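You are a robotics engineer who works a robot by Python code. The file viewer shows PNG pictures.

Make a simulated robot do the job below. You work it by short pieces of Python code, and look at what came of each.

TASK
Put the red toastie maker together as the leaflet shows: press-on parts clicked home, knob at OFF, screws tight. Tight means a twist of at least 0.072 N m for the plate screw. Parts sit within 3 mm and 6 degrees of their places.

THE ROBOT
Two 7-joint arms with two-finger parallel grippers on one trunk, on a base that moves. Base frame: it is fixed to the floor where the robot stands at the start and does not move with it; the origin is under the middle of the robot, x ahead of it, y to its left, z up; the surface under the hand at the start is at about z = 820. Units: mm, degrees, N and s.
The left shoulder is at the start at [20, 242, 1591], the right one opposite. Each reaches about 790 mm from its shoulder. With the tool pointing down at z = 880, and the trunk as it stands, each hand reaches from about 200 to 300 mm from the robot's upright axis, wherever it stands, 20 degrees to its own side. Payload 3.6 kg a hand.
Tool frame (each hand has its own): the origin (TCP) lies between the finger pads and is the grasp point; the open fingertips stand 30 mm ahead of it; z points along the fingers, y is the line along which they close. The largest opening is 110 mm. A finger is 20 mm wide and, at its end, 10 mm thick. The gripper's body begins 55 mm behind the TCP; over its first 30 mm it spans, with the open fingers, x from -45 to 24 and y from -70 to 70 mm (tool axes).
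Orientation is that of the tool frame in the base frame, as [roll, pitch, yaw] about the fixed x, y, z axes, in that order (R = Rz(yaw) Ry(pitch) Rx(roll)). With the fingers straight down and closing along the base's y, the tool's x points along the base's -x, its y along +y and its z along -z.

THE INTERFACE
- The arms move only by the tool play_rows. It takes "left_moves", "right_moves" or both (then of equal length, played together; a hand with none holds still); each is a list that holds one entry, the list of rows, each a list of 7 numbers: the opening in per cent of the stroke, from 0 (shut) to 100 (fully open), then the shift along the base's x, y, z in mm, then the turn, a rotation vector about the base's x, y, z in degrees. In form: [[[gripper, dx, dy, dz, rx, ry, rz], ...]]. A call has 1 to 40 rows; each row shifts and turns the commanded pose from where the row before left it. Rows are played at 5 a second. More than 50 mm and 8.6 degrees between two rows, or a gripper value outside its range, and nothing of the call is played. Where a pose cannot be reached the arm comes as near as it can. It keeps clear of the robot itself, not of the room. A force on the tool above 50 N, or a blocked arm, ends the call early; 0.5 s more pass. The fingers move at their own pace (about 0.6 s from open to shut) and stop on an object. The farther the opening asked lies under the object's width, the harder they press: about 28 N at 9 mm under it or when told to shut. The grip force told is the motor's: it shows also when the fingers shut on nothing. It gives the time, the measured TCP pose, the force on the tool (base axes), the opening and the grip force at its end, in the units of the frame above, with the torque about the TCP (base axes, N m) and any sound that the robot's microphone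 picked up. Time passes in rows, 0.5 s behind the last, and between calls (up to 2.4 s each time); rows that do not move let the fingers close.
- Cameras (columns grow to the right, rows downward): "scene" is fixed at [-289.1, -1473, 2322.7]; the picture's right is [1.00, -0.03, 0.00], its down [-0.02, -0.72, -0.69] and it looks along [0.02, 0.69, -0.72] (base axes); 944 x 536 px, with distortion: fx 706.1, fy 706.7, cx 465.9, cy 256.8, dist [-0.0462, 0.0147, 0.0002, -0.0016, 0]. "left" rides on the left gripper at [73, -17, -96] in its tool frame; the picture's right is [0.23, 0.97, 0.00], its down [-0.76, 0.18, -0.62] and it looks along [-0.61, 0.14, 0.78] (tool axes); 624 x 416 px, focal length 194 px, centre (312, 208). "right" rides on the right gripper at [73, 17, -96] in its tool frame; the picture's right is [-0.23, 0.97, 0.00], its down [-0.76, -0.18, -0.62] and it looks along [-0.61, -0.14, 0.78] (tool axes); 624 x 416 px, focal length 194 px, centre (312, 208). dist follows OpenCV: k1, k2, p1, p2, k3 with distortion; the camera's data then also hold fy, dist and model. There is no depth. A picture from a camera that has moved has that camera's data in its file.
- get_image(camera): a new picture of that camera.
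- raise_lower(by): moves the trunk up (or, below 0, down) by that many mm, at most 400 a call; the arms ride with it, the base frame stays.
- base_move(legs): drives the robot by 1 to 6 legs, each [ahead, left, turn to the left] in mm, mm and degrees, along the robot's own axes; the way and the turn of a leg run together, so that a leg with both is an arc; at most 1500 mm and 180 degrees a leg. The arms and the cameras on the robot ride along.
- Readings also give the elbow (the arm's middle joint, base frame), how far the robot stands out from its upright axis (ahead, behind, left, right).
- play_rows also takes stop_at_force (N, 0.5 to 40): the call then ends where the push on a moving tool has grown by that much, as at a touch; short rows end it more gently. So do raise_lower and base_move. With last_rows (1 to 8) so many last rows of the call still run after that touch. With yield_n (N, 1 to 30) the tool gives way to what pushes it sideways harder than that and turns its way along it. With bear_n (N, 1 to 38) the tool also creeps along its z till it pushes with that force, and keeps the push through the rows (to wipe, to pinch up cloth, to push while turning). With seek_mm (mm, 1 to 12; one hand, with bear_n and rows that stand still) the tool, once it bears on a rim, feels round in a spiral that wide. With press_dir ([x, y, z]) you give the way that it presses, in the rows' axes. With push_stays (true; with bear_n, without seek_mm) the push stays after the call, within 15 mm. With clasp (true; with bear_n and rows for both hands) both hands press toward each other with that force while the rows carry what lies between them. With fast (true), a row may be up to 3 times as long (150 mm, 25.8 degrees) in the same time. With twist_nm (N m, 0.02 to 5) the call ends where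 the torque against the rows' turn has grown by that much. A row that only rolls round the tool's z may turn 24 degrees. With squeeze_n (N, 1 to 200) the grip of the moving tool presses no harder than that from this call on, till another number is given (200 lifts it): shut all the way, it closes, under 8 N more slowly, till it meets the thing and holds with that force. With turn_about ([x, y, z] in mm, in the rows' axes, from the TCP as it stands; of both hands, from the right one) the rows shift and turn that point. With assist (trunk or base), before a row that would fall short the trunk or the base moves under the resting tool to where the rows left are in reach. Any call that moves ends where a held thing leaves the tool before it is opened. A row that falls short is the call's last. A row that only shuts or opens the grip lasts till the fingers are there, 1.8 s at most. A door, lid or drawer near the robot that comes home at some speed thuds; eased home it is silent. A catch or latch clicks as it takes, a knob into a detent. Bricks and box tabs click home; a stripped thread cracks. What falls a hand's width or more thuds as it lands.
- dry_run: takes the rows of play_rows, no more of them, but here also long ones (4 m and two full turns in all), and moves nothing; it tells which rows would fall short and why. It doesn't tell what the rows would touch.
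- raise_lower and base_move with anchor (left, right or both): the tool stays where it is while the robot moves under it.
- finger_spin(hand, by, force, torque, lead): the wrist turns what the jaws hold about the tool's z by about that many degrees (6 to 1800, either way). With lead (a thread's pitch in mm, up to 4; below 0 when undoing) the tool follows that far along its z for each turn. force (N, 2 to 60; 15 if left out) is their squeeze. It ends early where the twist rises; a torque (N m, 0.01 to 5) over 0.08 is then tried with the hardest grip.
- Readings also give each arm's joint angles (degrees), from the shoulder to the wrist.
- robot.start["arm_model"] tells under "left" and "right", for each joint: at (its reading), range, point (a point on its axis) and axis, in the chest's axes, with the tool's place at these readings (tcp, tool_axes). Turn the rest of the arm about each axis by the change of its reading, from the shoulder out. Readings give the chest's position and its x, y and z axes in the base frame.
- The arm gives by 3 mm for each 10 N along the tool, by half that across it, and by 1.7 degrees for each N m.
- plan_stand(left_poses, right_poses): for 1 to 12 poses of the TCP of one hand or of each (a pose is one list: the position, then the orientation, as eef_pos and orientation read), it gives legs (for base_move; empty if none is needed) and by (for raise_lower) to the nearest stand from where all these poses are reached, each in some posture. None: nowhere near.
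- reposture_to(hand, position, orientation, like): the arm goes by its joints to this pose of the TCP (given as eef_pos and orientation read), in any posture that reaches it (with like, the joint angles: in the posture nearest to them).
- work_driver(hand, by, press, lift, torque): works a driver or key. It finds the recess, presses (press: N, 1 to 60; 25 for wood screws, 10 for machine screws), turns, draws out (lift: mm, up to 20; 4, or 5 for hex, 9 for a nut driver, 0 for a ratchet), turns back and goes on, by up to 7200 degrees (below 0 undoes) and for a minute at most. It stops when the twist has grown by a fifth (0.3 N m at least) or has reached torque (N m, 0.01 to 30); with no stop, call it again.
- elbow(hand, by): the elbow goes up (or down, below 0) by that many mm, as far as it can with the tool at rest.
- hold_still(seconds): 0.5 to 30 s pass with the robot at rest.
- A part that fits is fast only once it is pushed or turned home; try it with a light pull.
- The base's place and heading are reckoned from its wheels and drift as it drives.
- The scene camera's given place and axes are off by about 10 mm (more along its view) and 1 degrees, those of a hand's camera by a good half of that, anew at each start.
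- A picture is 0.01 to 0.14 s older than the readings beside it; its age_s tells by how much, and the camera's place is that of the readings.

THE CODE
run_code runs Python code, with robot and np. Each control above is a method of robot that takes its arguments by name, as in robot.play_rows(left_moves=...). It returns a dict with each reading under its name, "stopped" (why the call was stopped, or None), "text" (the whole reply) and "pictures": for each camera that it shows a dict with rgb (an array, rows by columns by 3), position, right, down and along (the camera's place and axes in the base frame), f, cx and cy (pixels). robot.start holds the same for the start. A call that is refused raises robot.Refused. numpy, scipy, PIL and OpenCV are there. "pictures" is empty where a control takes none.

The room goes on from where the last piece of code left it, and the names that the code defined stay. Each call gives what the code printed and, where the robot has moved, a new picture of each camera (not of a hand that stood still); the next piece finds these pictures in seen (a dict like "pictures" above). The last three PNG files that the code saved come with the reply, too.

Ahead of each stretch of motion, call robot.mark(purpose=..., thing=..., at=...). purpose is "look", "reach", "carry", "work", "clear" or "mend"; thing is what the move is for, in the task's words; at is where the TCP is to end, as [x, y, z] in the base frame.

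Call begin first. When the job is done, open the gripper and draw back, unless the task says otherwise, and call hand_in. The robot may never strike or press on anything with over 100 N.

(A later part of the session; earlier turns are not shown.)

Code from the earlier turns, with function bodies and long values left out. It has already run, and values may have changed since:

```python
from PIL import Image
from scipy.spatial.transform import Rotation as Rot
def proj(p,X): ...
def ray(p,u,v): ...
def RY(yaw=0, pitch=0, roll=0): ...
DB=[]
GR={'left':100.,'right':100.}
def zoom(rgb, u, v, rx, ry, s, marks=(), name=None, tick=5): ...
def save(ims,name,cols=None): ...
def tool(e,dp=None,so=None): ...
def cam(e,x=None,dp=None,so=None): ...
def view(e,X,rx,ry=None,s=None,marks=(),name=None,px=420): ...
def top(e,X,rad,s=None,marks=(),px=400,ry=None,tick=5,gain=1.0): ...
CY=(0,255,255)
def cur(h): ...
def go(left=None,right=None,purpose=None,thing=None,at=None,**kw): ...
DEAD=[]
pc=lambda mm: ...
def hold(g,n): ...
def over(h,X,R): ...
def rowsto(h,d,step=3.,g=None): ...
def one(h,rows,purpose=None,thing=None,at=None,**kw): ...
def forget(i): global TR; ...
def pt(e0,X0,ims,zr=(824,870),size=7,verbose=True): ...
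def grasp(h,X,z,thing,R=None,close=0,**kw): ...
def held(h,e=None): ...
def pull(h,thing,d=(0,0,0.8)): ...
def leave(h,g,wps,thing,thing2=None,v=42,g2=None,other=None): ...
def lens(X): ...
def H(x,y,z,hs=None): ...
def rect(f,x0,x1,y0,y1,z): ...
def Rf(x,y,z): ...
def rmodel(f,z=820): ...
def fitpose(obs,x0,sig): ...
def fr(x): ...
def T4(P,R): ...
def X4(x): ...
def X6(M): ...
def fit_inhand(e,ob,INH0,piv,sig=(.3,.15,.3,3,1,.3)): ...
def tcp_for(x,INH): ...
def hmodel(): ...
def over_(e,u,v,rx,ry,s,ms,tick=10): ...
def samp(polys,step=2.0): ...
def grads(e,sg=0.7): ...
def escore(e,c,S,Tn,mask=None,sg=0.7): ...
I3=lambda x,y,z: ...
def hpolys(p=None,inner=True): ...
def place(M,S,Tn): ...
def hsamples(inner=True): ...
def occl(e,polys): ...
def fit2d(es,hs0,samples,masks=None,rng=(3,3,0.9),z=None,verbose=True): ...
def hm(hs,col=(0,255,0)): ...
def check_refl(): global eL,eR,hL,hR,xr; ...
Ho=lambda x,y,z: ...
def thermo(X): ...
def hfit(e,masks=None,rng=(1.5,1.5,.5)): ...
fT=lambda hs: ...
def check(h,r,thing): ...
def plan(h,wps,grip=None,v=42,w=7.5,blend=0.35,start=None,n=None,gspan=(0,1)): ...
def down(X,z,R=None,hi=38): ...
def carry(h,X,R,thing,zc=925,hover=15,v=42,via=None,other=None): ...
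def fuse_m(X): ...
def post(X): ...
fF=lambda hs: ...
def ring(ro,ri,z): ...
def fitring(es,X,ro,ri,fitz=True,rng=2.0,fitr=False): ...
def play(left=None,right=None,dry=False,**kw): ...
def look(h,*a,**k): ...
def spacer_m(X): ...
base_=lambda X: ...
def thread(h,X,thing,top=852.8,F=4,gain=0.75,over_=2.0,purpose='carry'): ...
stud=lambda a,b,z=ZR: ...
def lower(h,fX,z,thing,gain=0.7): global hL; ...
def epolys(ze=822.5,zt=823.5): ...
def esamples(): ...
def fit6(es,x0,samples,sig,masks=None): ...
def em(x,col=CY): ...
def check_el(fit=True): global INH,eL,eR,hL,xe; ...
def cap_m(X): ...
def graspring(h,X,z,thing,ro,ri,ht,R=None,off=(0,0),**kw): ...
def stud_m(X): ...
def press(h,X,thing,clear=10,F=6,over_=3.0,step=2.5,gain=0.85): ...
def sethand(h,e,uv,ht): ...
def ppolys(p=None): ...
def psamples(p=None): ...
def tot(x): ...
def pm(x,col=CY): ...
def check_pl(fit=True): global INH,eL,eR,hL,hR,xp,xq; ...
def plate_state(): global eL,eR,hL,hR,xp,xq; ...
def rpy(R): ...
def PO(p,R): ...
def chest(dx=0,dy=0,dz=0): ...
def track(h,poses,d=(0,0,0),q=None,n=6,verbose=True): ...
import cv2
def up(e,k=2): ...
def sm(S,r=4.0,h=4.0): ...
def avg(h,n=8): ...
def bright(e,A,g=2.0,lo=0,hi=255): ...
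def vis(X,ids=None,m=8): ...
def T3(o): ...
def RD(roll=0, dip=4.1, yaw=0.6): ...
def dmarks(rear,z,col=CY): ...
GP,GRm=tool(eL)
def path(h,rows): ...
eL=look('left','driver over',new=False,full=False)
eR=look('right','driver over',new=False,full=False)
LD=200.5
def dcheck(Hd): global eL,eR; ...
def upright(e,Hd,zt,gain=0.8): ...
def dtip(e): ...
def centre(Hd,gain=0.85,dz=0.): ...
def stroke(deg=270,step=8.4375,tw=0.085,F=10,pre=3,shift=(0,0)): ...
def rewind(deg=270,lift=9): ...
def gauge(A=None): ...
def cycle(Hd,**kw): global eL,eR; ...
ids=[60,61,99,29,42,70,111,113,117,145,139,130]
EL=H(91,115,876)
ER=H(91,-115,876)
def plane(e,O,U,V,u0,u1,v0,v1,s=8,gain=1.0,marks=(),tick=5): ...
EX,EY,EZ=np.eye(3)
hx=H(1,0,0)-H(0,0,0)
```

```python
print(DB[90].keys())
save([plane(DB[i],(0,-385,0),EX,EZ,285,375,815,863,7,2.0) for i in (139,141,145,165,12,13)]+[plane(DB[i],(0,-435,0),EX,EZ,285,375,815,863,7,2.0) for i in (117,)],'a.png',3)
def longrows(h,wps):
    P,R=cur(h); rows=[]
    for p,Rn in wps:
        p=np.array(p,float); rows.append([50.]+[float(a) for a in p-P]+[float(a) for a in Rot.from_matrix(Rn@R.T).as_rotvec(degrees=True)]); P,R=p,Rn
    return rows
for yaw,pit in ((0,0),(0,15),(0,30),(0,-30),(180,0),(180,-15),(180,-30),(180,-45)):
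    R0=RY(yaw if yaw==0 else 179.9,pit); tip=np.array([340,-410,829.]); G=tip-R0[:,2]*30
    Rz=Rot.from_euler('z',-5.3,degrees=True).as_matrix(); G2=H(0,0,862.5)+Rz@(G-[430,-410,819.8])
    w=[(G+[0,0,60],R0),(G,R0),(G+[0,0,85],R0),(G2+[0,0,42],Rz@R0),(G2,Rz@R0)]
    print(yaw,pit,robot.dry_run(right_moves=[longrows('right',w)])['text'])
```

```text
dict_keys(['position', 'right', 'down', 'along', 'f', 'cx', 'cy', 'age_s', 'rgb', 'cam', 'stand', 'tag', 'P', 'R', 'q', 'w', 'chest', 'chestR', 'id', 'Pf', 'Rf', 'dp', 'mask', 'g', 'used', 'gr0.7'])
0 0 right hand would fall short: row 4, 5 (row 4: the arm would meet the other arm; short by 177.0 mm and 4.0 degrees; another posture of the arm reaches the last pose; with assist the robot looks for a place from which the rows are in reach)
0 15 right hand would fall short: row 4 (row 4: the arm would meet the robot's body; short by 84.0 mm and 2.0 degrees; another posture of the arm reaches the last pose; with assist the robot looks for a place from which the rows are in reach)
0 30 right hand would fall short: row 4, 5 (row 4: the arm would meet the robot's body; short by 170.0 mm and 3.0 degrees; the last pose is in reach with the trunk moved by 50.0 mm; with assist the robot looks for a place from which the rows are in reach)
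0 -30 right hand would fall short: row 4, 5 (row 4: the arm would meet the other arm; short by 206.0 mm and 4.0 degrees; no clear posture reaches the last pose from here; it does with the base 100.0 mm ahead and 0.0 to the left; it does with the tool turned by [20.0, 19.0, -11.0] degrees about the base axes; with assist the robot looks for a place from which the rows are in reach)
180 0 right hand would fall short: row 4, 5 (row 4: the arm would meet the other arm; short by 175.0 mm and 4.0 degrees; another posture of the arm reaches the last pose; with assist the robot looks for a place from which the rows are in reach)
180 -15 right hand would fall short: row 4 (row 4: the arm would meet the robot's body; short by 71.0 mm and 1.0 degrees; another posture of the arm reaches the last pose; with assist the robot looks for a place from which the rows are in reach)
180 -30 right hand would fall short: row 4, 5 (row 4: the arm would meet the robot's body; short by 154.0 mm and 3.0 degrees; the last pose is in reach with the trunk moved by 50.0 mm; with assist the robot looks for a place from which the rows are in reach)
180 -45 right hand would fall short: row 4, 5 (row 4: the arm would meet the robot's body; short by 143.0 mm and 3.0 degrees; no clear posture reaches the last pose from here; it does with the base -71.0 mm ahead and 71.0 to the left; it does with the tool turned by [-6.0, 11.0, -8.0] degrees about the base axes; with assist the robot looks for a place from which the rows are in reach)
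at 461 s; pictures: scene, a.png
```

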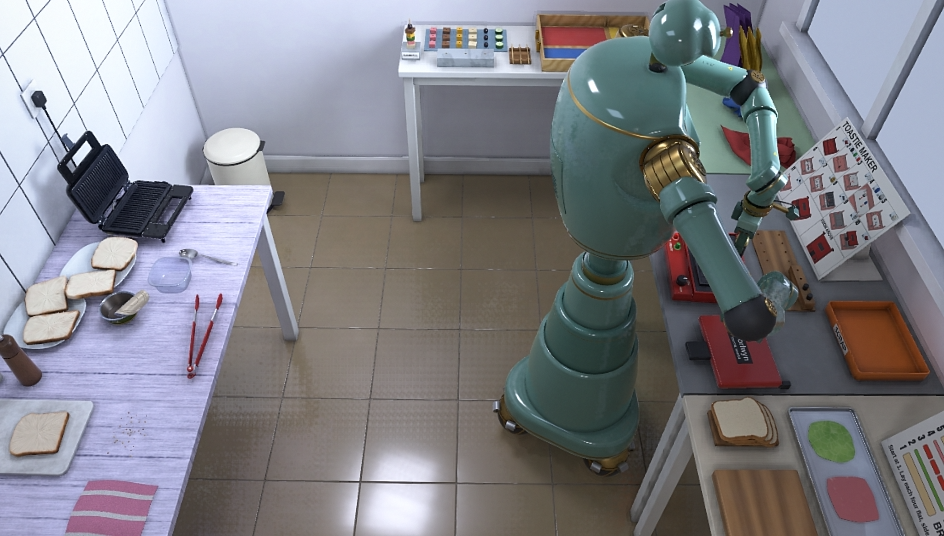

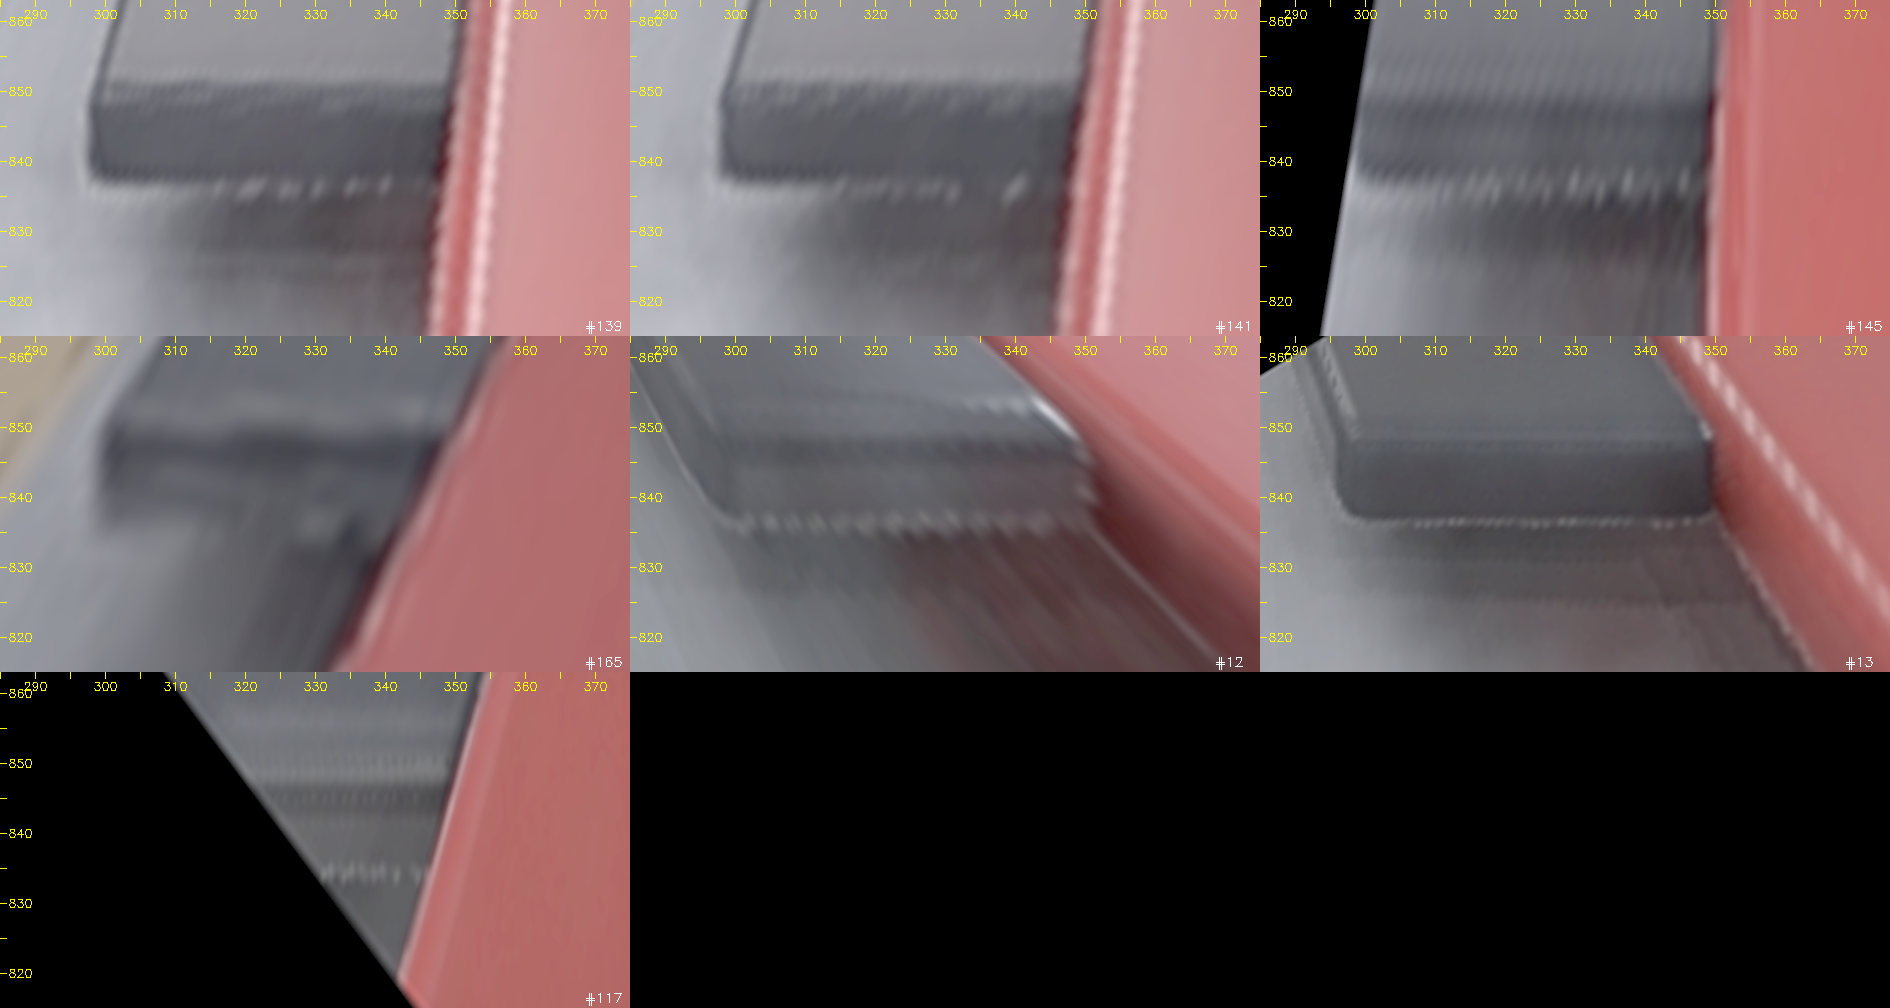

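```python
P,R=cur('left')
w=[(P+[0,0,10],R,7),(P+[2,25,28],None,25),((445,-20,1092),RY(-196,0)),((400,150,1050),RY(-182,-34)),((350,252,935),RY(-180,-72)),(GP+[-2,0,26],GRm,25),(GP+[-1.5,0,7],None,9)]
L=plan('left',w); print([tuple(int(a) for a in (P+R[:,2]*LD)) for P,R in path('left',L)])
Rr=plan('right',[((380,-400,945),RY(42,14)),((330,-410,905),RY(0,10))],grip=pc(70),w=7)
Rr=hold(GR['right'],5)+Rr; Rr=Rr+hold(Rr[-1][0],len(L)-len(Rr)); print(len(L),len(Rr))
go(L,Rr,'carry','screwdriver',GP)
eL=look('left','driver back',new=False,full=False); eR=look('right','lid handle')
print(tool(eL)[0]-GP)
Image.fromarray(np.hstack([eL['rgb'],eR['rgb']])).resize((1872,624),Image.LANCZOS).save('b.png')
```

```text
[(429, -222, 862), (429, -220, 869), (431, -202, 882), (433, -167, 887), (436, -127, 888), (439, -87, 889), (441, -48, 889), (446, -12, 886), (463, 20, 882), (478, 52, 879), (491, 85, 878), (503, 118, 879), (514, 147, 878), (524, 170, 875), (532, 190, 872), (538, 211, 871), (540, 231, 871), (542, 247, 872), (540, 256, 865), (538, 261, 858), (536, 265, 853), (535, 267, 843), (535, 267, 834), (536, 267, 831)]
24 24
dry: left hand would fall short: row 12, 13 (row 12: joint 4 at its end (1 is at the shoulder); short by 29.0 mm and 6.0 degrees; another posture of the arm reaches the last pose; with assist the robot looks for a place from which the rows are in reach)
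Traceback (most recent call last):
  File "code154", line 6, in <module>
    go(L,Rr,'carry','screwdriver',GP)
    ~~^^^^^^^^^^^^^^^^^^^^^^^^^^^^^^^
  File "code19", line 20, in go
    if 'every row' not in r['text']: raise RuntimeError('not in reach')
                                     ^^^^^^^^^^^^^^^^^^^^^^^^^^^^^^^^^^
RuntimeError: not in reach
at 461 s; pictures: scene
```

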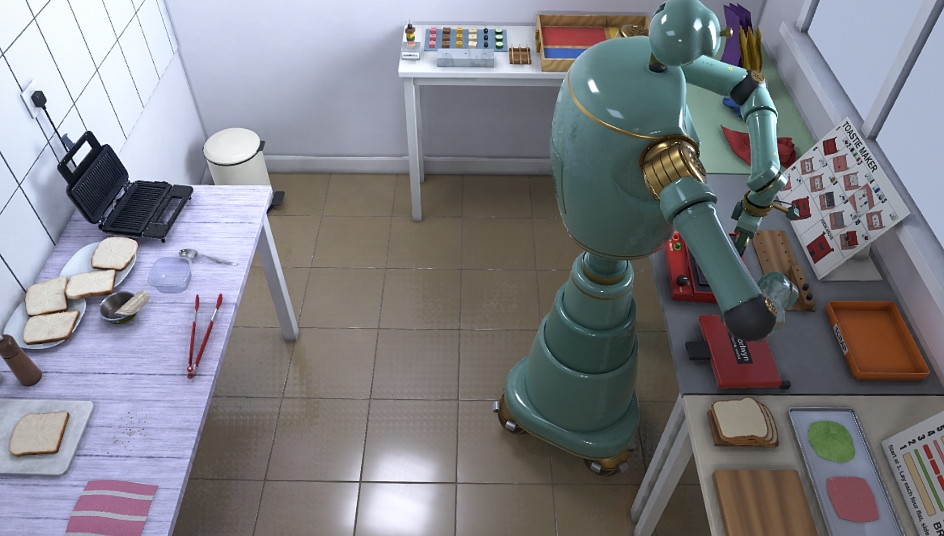

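```python
w=[(P+[0,0,10],R,7),(P+[3,25,28],None,25),((462,-10,1090),RY(-196,-2)),((462,175,1028),RY(-182,-34)),((375,255,930),RY(-180,-70)),(GP+[-1,0,26],GRm,25),(GP+[-1.5,0,7],None,9)]
L=plan('left',w); print([tuple(int(a) for a in (P+R[:,2]*LD)) for P,R in path('left',L)])
print([tuple(int(a) for a in (P-R[:,2]*55-R[:,0]*45)) for P,R in path('left',L)][-9:])
Rr=plan('right',[((380,-400,945),RY(42,14)),((330,-410,905),RY(0,10))],grip=pc(70),w=7)
Rr=hold(GR['right'],5)+Rr; Rr=Rr+hold(Rr[-1][0],len(L)-len(Rr)); print(len(L),len(Rr))
play(L,Rr,dry=True)
```

```text
[(429, -222, 862), (429, -220, 869), (431, -202, 882), (437, -169, 887), (445, -130, 887), (453, -90, 888), (460, -51, 888), (466, -12, 884), (491, 23, 878), (514, 60, 870), (536, 97, 865), (555, 135, 861), (569, 166, 858), (576, 189, 856), (576, 206, 855), (574, 223, 856), (569, 240, 858), (563, 252, 860), (555, 259, 857), (547, 262, 853), (539, 266, 852), (536, 267, 843), (536, 267, 834), (536, 267, 831)]
[(336, 226, 958), (320, 241, 930), (307, 252, 902), (297, 258, 876), (288, 261, 849), (281, 264, 825), (278, 265, 812), (278, 265, 804), (278, 265, 801)]
24 24
dry: every row is in reach
at 461 s; pictures: scene
```

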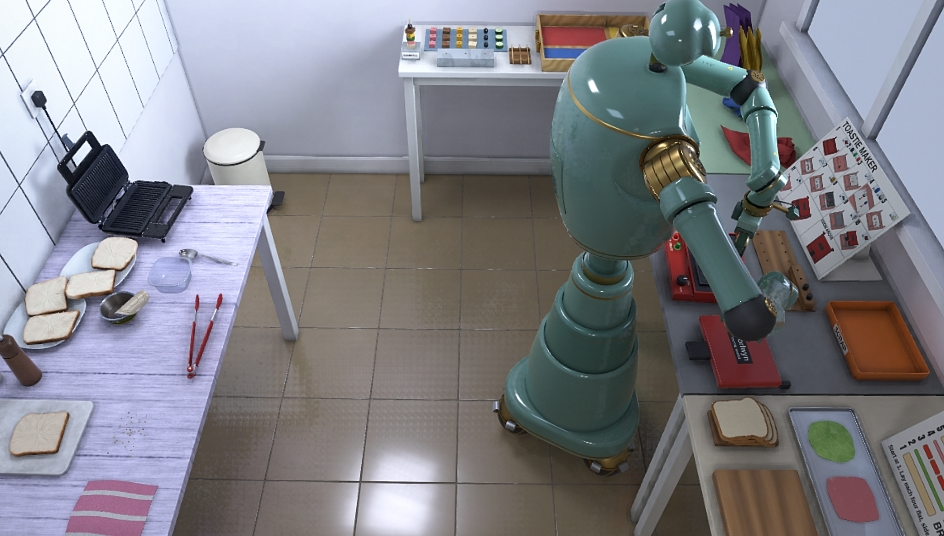

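```python
w=[(P+[0,0,10],R,7),(P+[3,25,28],None,25),((462,-10,1090),RY(-196,-2)),((462,175,1030),RY(-182,-34)),((368,255,935),RY(-180,-70)),(GP+[-7,0,40],GRm,28),(GP+[-5,0,6],None,11)]
L=plan('left',w)
print([tuple(int(a) for a in (P_-R_[:,2]*55-R_[:,0]*45)) for P_,R_ in path('left',L)][-9:])
Rr=plan('right',[((380,-400,945),RY(42,14)),((330,-410,905),RY(0,10))],grip=pc(70),w=7)
Rr=hold(GR['right'],5)+Rr; Rr=Rr+hold(Rr[-1][0],len(L)-len(Rr)); print(len(L),len(Rr))
go(L,Rr,'carry','screwdriver',GP)
eL=look('left','driver back',new=False,full=False); eR=look('right','lid handle')
print(tool(eL)[0]-GP)
Image.fromarray(np.hstack([eL['rgb'],eR['rgb']])).resize((1872,624),Image.LANCZOS).save('b.png')
```

```text
[(327, 230, 955), (310, 245, 927), (296, 255, 898), (284, 260, 868), (276, 264, 840), (273, 265, 825), (274, 265, 814), (274, 265, 803), (274, 265, 800)]
24 24
dry: every row is in reach
t 466.3 stopped: None
  left [330.3, 265.6, 842.5] [-176.3, -86.5, -3.5] F [0.1, 0.7, -1.2] T [0.01, 0.0, -0.02] w 32.1 g 26.4 q [6.3, 41.9, -102.4, 55.2, -43.8, -112.7, 24.2] el [165.1, 297.9, 1140.6]
  right [329.8, -409.2, 904.5] [180.0, 10.1, 179.8] F [0.1, 0.3, 0.2] T [0.02, -0.01, -0.03] w 69.8 g 0.1 q [17.0, 64.2, -77.6, 123.9, 39.0, -73.0, 95.8] el [199.8, -641.4, 1240.5]
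  > left joints allow a turn about the tool's z of: [220.0, -150.0]
  > right joints allow a turn about the tool's z of: [150.0, -300.0]
  base [120.3, -132.2, -0.1] chest [129.1, -130.5, 1392.2]
#169 left matched 0 err None new 0 P [332.37 264.49 842.55] rot [ -4.55  86.49 175.66] dp [0. 0. 0. 0. 0. 0.] so [ 1.37 -1.02 -0.05  0.03]
#170 right matched 110 err 0.14 new 13 P [ 330.73 -408.96  905.29] rot [ -0.   -10.16  -0.21] dp [ 0.28  0.58  0.61 -0.03 -0.01 -0.09] so [ 1.43 -0.85 -0.04  0.04]
[-4.9822169  -1.04172531  6.74282708]
at 466 s; pictures: scene, right, left, b.png
```

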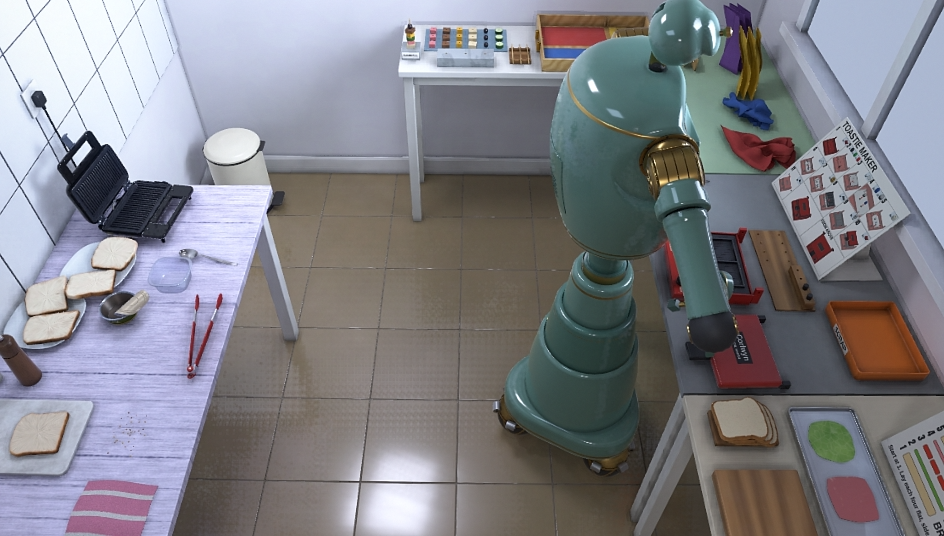

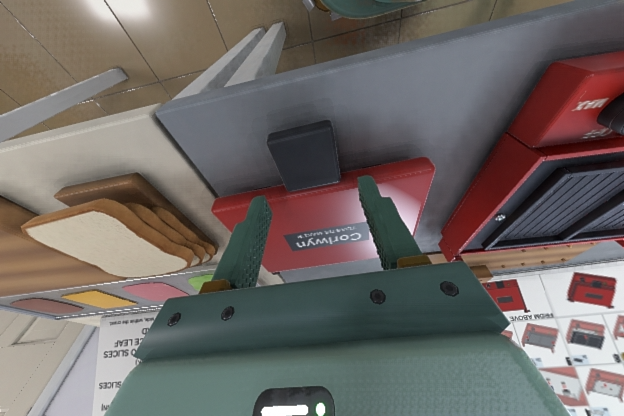

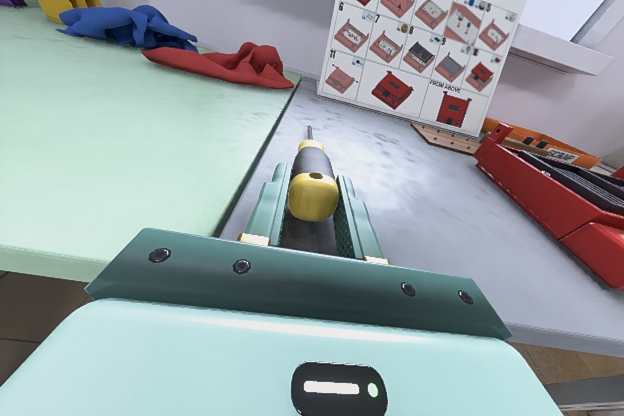

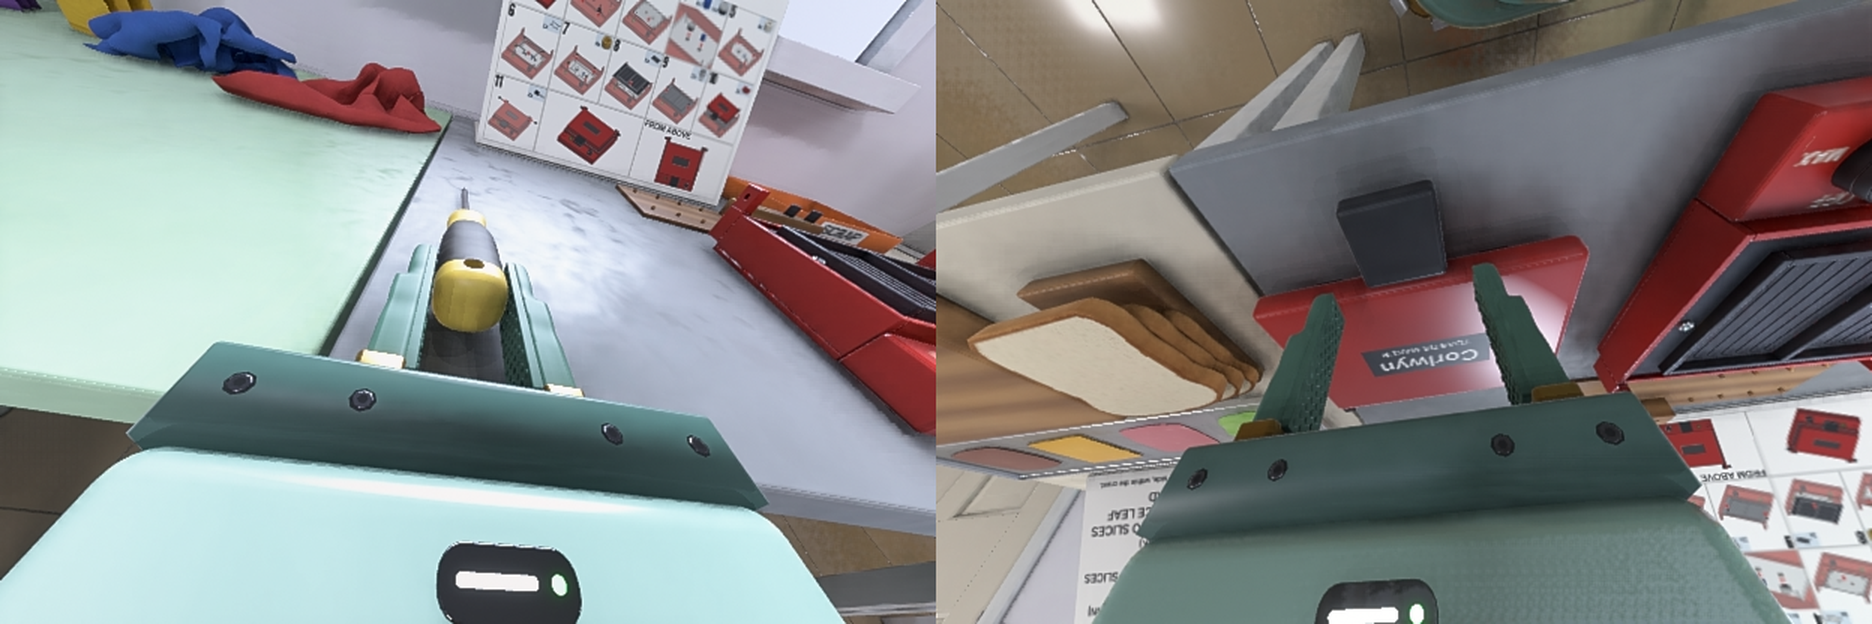

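```python
r=one('left',rowsto('left',(0.5,0.5,-8.5),2.2),'carry','screwdriver',GP,stop_at_force=2.5,nodry=True)
for yaw,pit in ((0,0),(0,8),(0,15),(0,22)):
    R0=RY(yaw,pit); tip=np.array([338,-410,829.]); G=tip-R0[:,2]*30
    Rz=Rot.from_euler('z',-5.3,degrees=True).as_matrix(); G2=H(0,0,862.5)+Rz@(G-[430,-410,819.8])
    w=[(G,R0),(G+[10,0,85],R0),(G2+[0,0,40],Rz@R0),(G2,Rz@R0)]
    print(yaw,pit,robot.dry_run(right_moves=[longrows('right',w)])['text'])
save([view(eR,(325,-410,843),60,ry=45,s=7),top(eR,(340,-410,850),50,ry=60,px=756,gain=1.6)],'a.png')
```

```text
t 467.6 stopped: stopped in row 4 (left hand): the force on the tool changed by as much as was asked; the commanded pose now lies on the row's line, as far along as the tool got
  left [330.6, 265.4, 838.8] [-175.2, -87.1, -4.5] F [0.2, 0.6, 0.8] T [-0.02, -0.03, 0.01] w 32.1 g 26.0 q [5.7, 40.3, -101.7, 52.0, -43.9, -113.0, 25.8] el [163.6, 293.9, 1135.1]
  > left joints allow a turn about the tool's z of: [220.0, -150.0]
  > stopped in row 4 (left hand): the force on the tool changed by as much as was asked; the commanded pose now lies on the row's line, as far along as the tool got
  base [120.3, -132.2, -0.1] chest [129.6, -130.0, 1391.3]
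0 0 every row is in reach
0 8 every row is in reach
0 15 right hand would fall short: row 3 (row 3: the arm would meet the robot's body; short by 61.0 mm and 1.0 degrees; another posture of the arm reaches the last pose; with assist the robot looks for a place from which the rows are in reach)
0 22 right hand would fall short: row 3, 4 (row 3: the arm would meet the robot's body; short by 137.0 mm and 3.0 degrees; another posture of the arm reaches the last pose; with assist the robot looks for a place from which the rows are in reach)
at 468 s; pictures: scene, left, a.png
```

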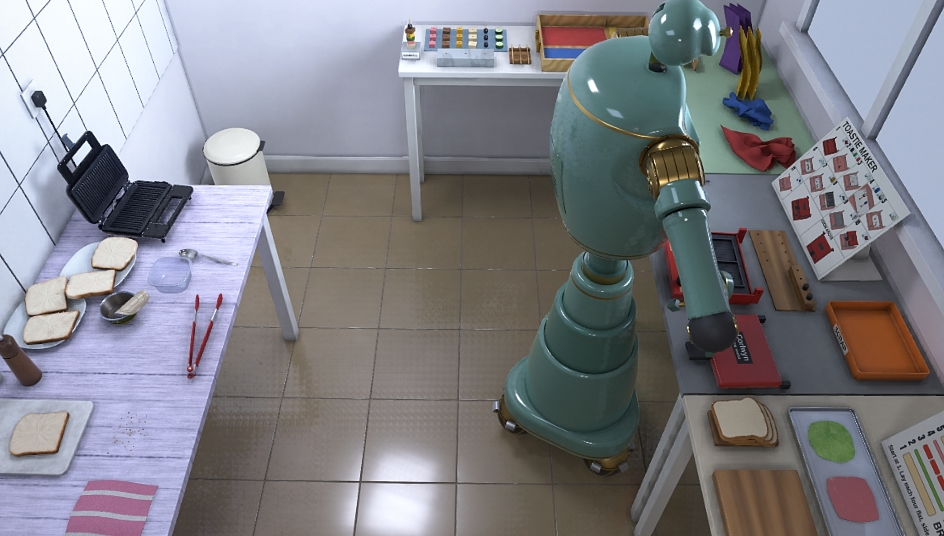

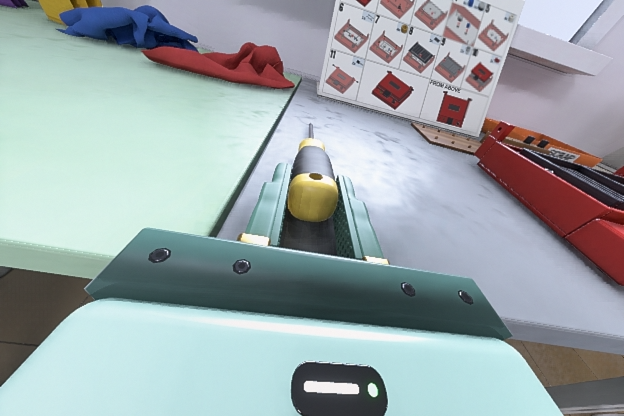

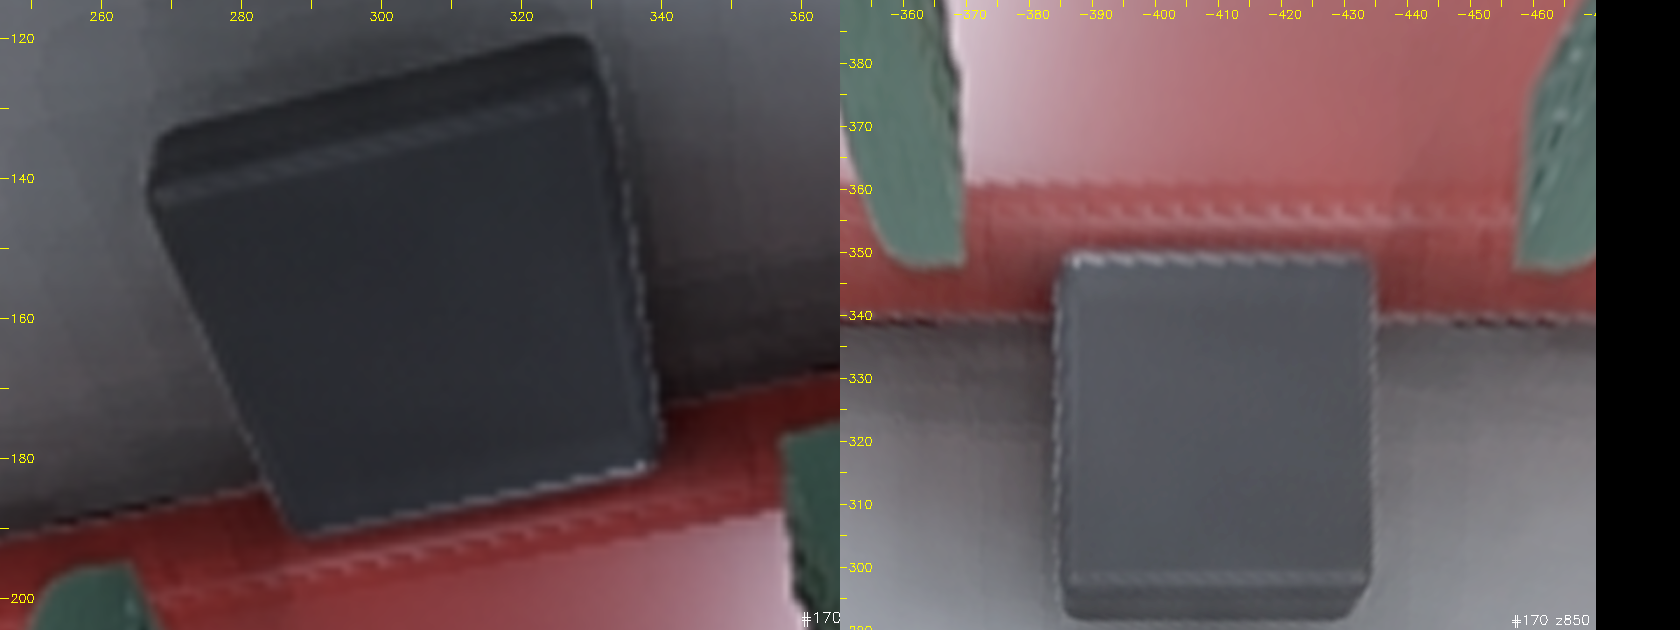

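```python
robot.mark(purpose='clear',thing='screwdriver',at=[290,265,850])
P,R=cur('left'); play(left=hold(pc(48),1),quiet=True)
VP=np.array([545,75,935.]); RVP=RY(-95,25)
L=plan('left',[(P-R[:,2]*22+[0,0,8],R,20),(P+[-20,-2,60],RY(-178,-78)),((430,200,950),RY(-140,-25)),(VP,RVP)],grip=pc(40),gspan=(0.4,0.9),w=8)
RL=RY(0,8); GL=np.array([338.3,-409.9,828.5])-RL[:,2]*30
Rr=plan('right',[(GL-RL[:,2]*22,RL,14),(GL,None,7)],grip=pc(62)); Rr=Rr+hold(Rr[-1][0],len(L)-len(Rr)); print(len(L))
go(L,Rr,'reach','lid',GL)
eL=look('left','view ears'); eR=look('right','lid low',new=False,full=False); print(GL-tool(eR)[0])
Image.fromarray(np.hstack([eL['rgb'],eR['rgb']])).resize((1872,624),Image.LANCZOS).save('b.png')
```

```text
20
dry: every row is in reach
t 473.3 stopped: None
  left [544.3, 78.7, 933.1] [-179.8, 25.3, 85.3] F [-0.6, -0.5, 0.4] T [0.01, 0.06, 0.01] w 40.1 g 0.0 q [47.3, 43.5, -75.9, 80.9, 103.9, -66.1, -49.4] el [329.7, 304.8, 1224.1]
  right [329.3, -408.3, 856.9] [-180.0, 8.1, 179.8] F [0.8, 0.3, -0.2] T [0.04, -0.01, 0.01] w 62.0 g 0.0 q [16.3, 58.7, -78.4, 113.4, 38.2, -67.5, 91.4] el [200.5, -623.7, 1212.9]
  > left joints allow a turn about the tool's z of: [120.0, -260.0]
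  > right joints allow a turn about the tool's z of: [150.0, -300.0]
  base [120.3, -132.2, -0.1] chest [129.6, -130.2, 1391.7]
#171 left matched 17 err 1.14 new 2 P [545.26  77.43 933.81] rot [ -0.14 -25.24 -94.73] dp [-0.17 -0.7   0.59 -0.02 -0.02 -0.03] so [ 1.42 -0.89 -0.04  0.04]
#172 right matched 7 err 0.23 new 0 P [ 332.3  -408.86  857.71] rot [-0.   -8.09 -0.09] dp [ 1.25  0.19 -0.03 -0.01  0.01  0.05] so [ 1.42 -0.89 -0.04  0.04]
[ 1.82369356 -1.04107647  0.4995977 ]
at 473 s; pictures: scene, right, left, b.png
```

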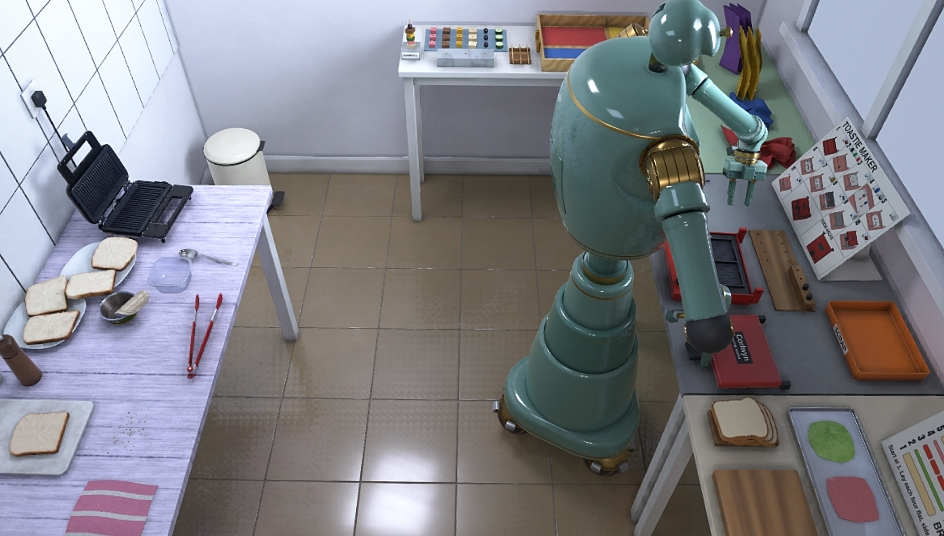

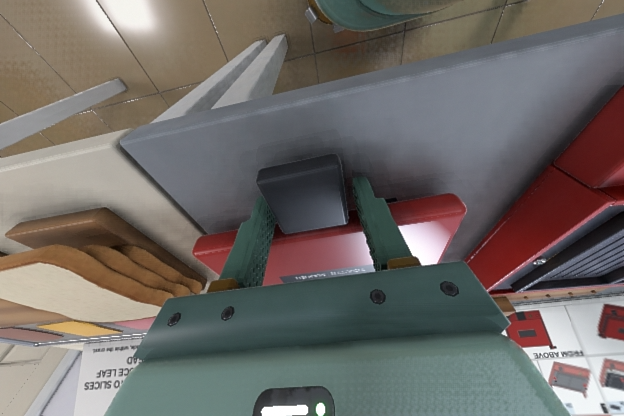

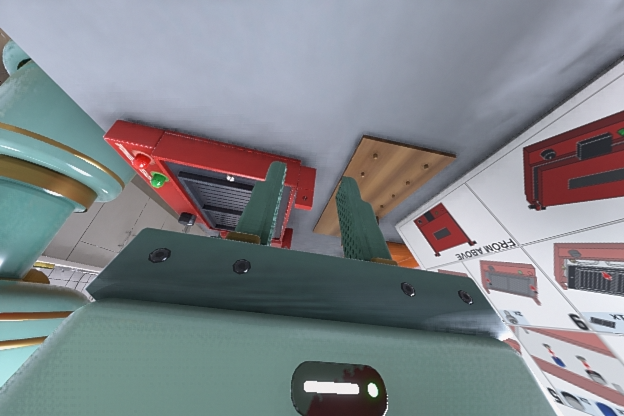

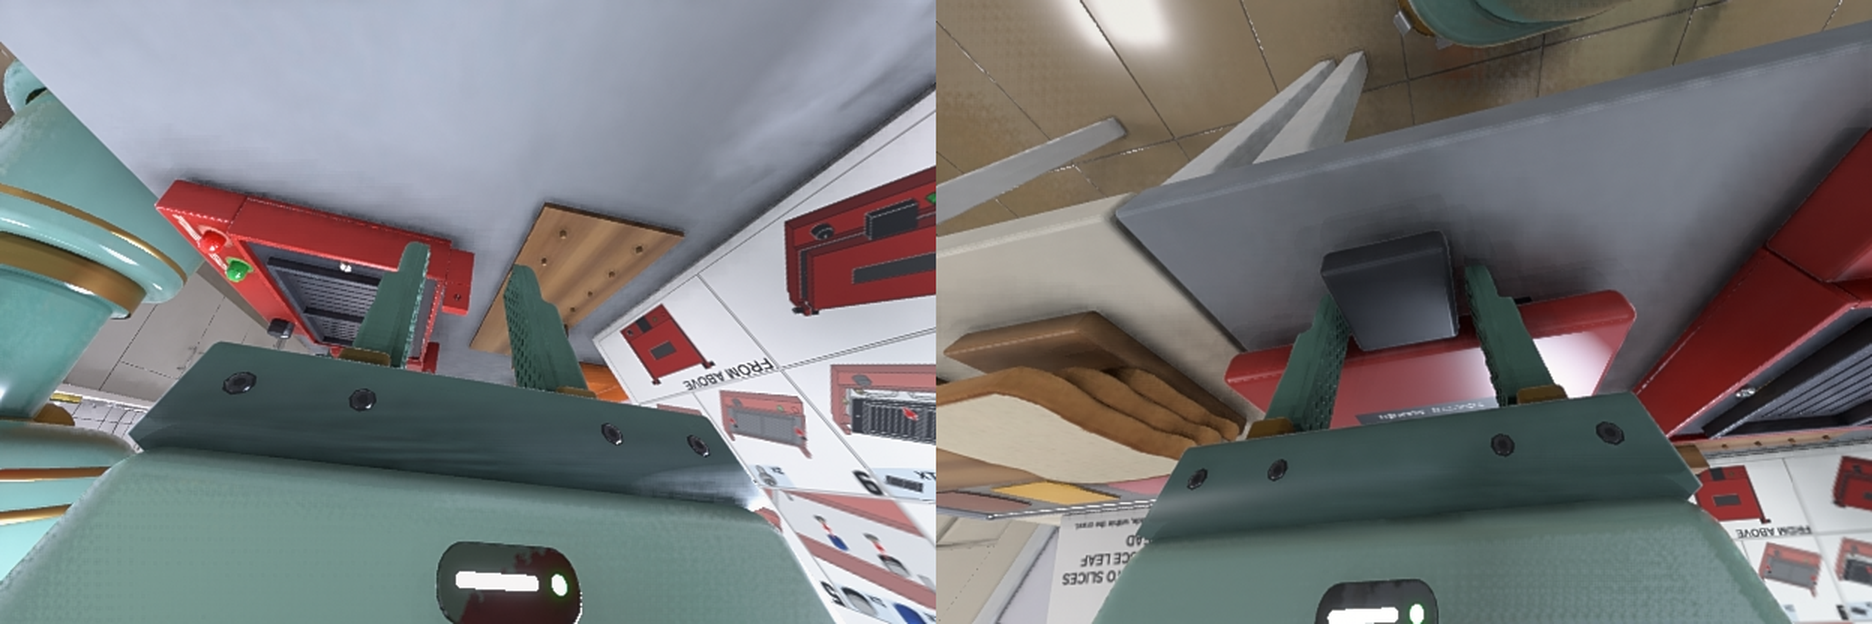

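```python
g=GR['right']
one('right',[[g,1.2,-0.9,0,0,0,0]]+hold(0,1),'reach','lid',GL,nodry=True)
eG=look('right','lid gripped',new=False,full=False); A0=avg('right',6)
DEAD.append((290,540,-525,-295,eG['id']))
one('right',rowsto('right',(0,0,12),4)+hold(0,3),'carry','lid',GL+[0,0,12],nodry=True)
eR=look('right','lid lifted',new=False,full=False); A1=avg('right',6)
save([zoom(bright(eG,A0,1.5)['rgb'],330,230,160,60,6),zoom(bright(eR,A1,1.5)['rgb'],330,230,160,60,6)],'a.png',1)
```

```text
t 475.2 stopped: None
  right [331.2, -408.6, 858.6] [-180.0, 8.1, 179.8] F [0.6, -0.1, -0.1] T [-0.09, 0.32, -0.01] w 51.8 g 27.6 q [16.5, 58.6, -78.3, 113.1, 38.5, -67.4, 91.1] el [202.3, -624.2, 1212.2]
  > right joints allow a turn about the tool's z of: [150.0, -300.0]
  base [120.3, -132.2, -0.1] chest [129.5, -130.4, 1391.7]
#173 right matched 7 err 0.64 new 0 P [ 333.5  -409.39  857.88] rot [-0.02 -8.11 -0.09] dp [ 0.28 -0.36 -0.12 -0.01  0.01  0.01] so [ 1.42 -0.89 -0.04  0.04]
t 476.5 stopped: None
  right [334.2, -410.0, 870.1] [180.0, 7.8, 179.9] F [-0.3, 1.1, -5.3] T [0.02, 0.45, -0.01] w 51.8 g 27.6 q [17.1, 60.1, -77.8, 115.7, 40.6, -69.3, 91.2] el [204.1, -628.9, 1219.6]
  > left_mean force: [0.27, 0.22, 0.0]
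  > right_mean force: [0.2, -0.25, -5.83]
  > right joints allow a turn about the tool's z of: [150.0, -300.0]
  base [120.3, -132.2, -0.1] chest [129.8, -130.6, 1391.7]
#174 right matched 8 err 0.14 new 0 P [ 336.1  -410.33  870.75] rot [ 0.01 -7.83  0.02] dp [ 1.27  0.   -0.23 -0.02  0.    0.04] so [ 1.42 -0.89 -0.04  0.04]
at 477 s; pictures: scene, right, a.png
```

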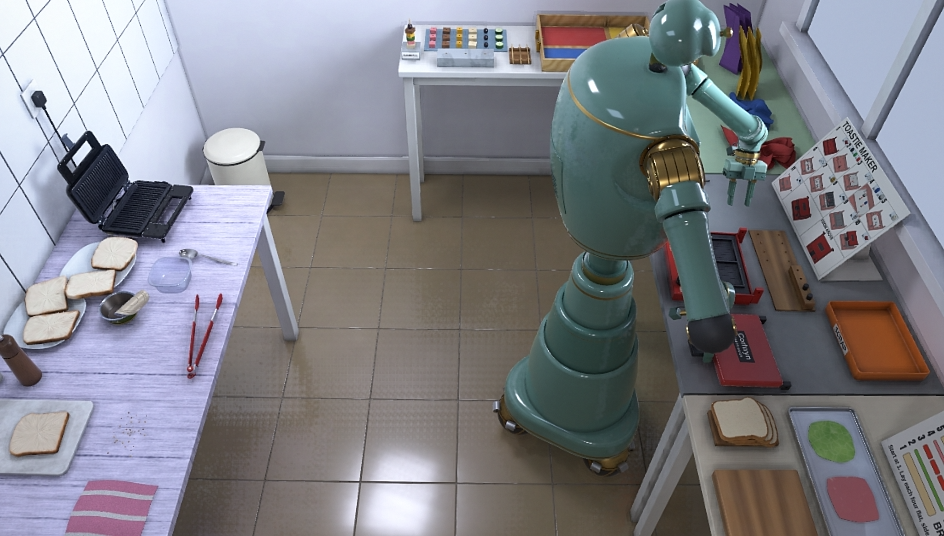

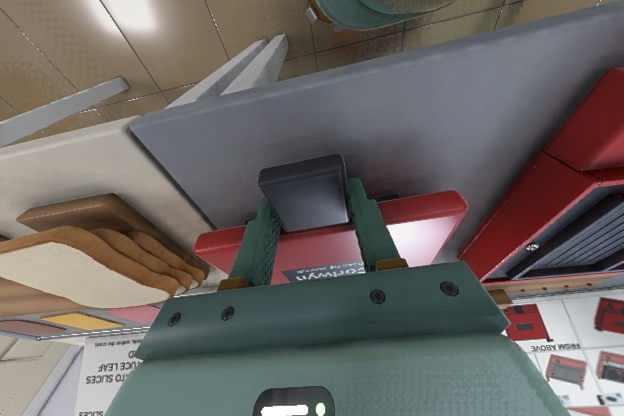

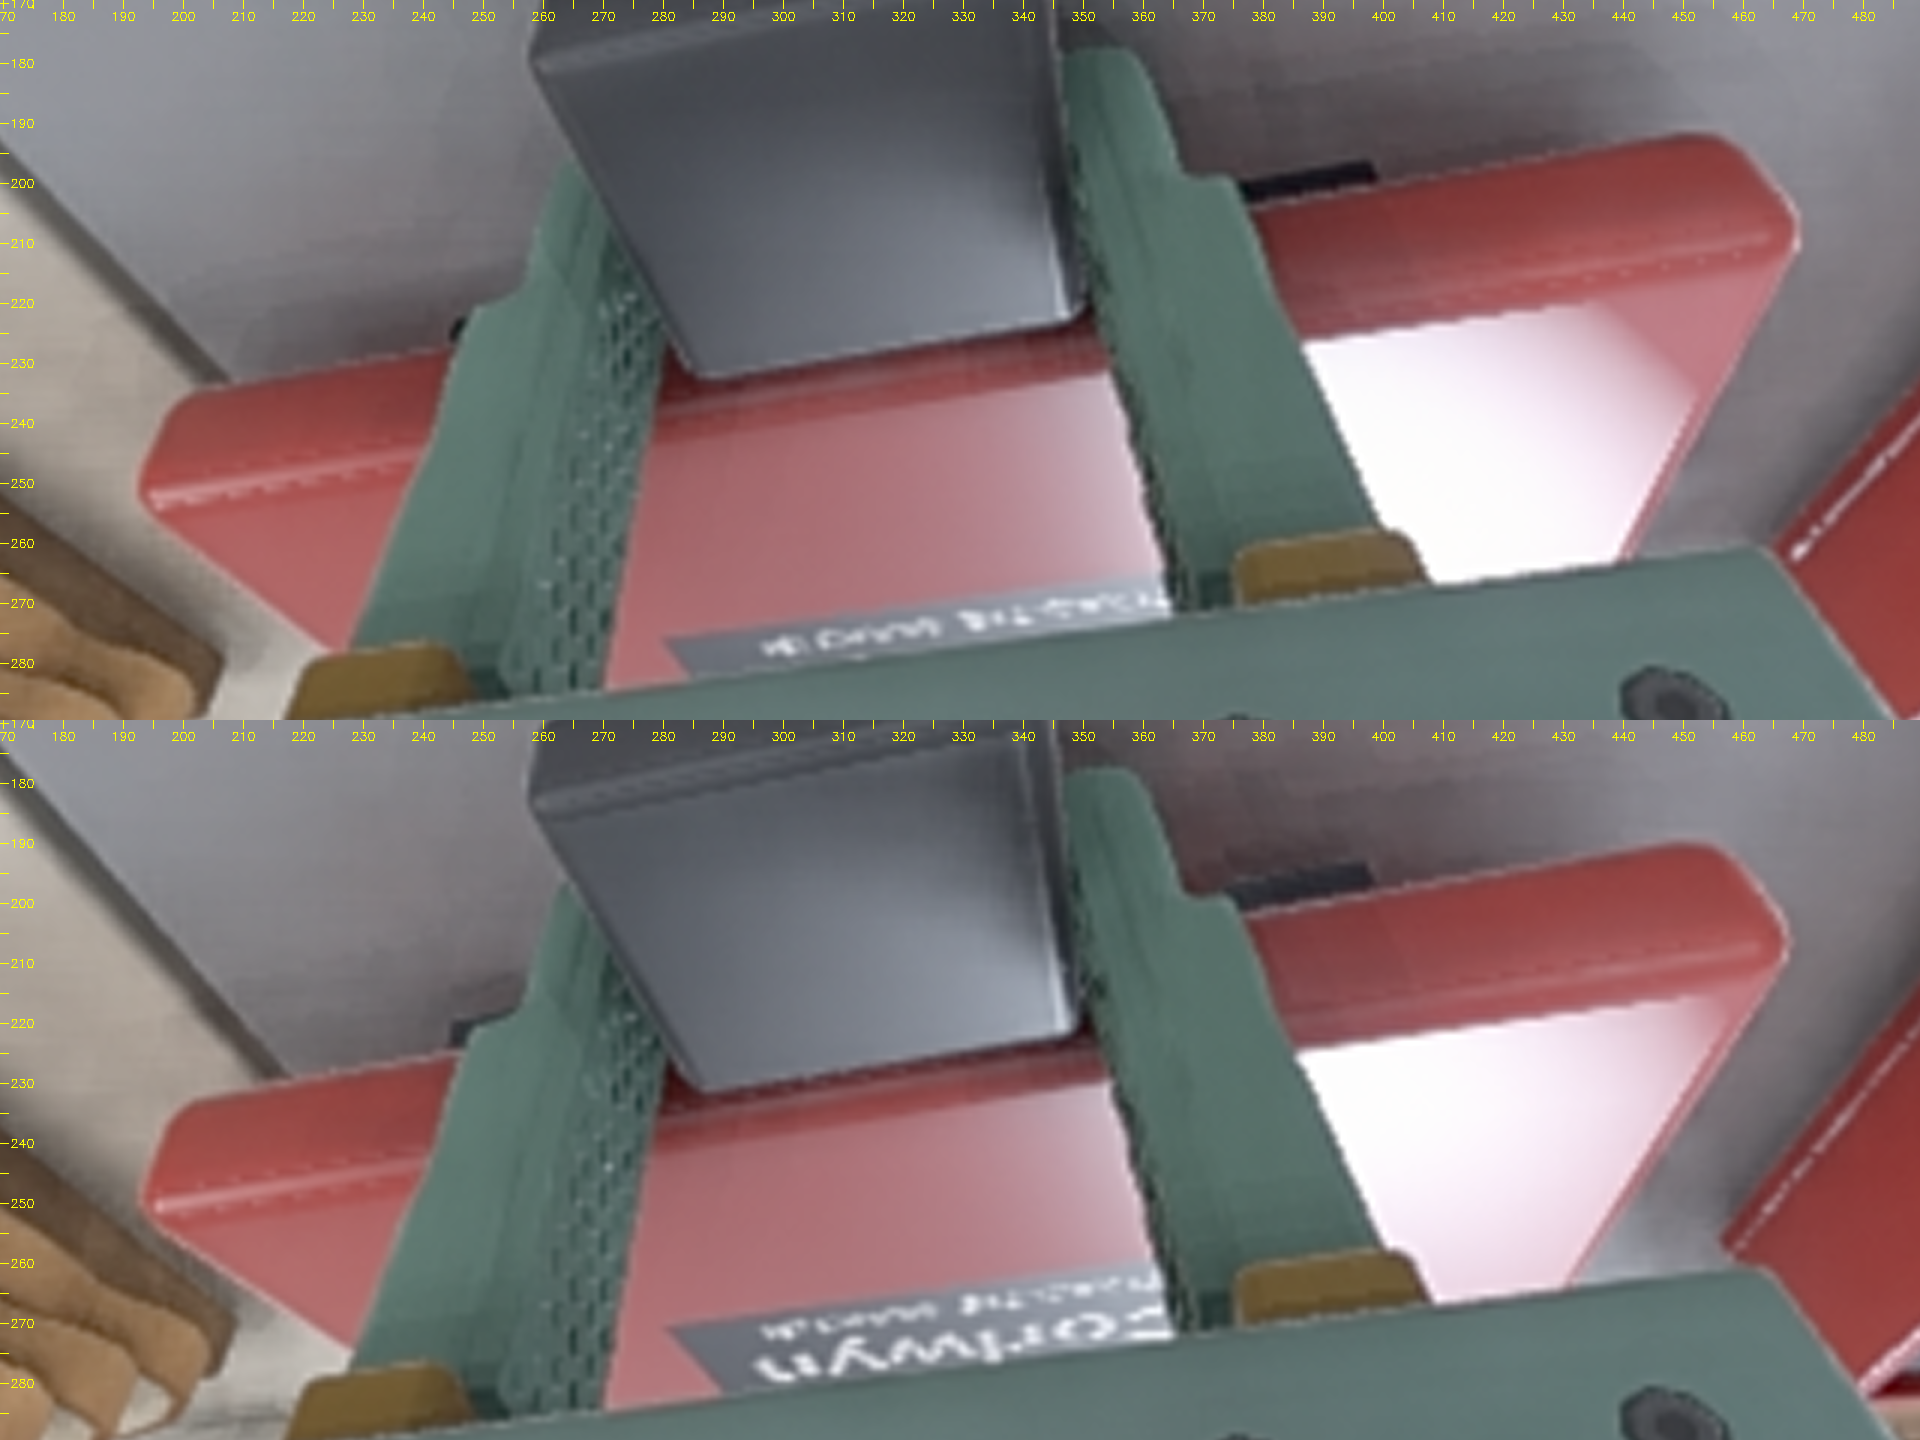

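```python
r=one('right',rowsto('right',(-1.0,0.3,-13),3.3),'mend','lid',GL,nodry=True)
eR=look('right','lid down',new=False,full=False)
def ony(e,u,v,y):
    c=cam(e); d=ray(c,u,v); return (c['position']+d*(y-c['position'][1])/d[1]).round()
print([ony(DB[113],u,v,-150) for u,v in ((492,150),(500,180),(540,195),(570,190),(556,213),(540,245),(532,280),(538,340))])
print([ony(DB[147],u,v,-150) for u,v in ((405,150),(415,175),(470,200),(520,215),(500,250),(485,290))])
print([ony(DB[171],u,v,-110) for u,v in ((125,190),(100,200),(80,208),(40,268))])
Image.fromarray(np.hstack([DB[113]['rgb'],DB[147]['rgb']])).resize((1872,624),Image.LANCZOS).save('b.png')
```

```text
t 477.8 stopped: None
  right [332.8, -410.1, 859.7] [-180.0, 9.5, 179.9] F [-0.2, -0.5, 0.2] T [0.01, -0.49, -0.05] w 51.8 g 27.9 q [15.6, 59.1, -77.8, 113.6, 36.3, -66.9, 91.8] el [199.4, -622.2, 1213.5]
  > right joints allow a turn about the tool's z of: [150.0, -300.0]
  base [120.3, -132.2, -0.1] chest [129.5, -130.2, 1391.7]
#175 right matched 7 err 0.18 new 0 P [ 335.03 -410.8   859.69] rot [ 0.   -9.46  0.02] dp [ 0.75 -0.01  0.07 -0.01  0.01  0.03] so [ 1.42 -0.89 -0.04  0.04]
[array([ 219., -150.,  755.]), array([ 249., -150.,  813.]), array([ 239., -150.,  845.]), array([ 218., -150.,  847.]), array([ 246., -150.,  868.]), array([ 277., -150.,  893.]), array([ 301., -150.,  917.]), array([ 323., -150.,  950.])]
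[array([ 274., -150.,  824.]), array([ 292., -150.,  914.]), array([ 257., -150.,  978.]), array([ 226., -150., 1008.]), array([ 276., -150., 1050.]), array([ 312., -150., 1085.])]
[array([ 265., -110.,  858.]), array([ 240., -110.,  880.]), array([ 222., -110.,  897.]), array([ 226., -110.,  981.])]
at 478 s; pictures: scene, right, b.png
```

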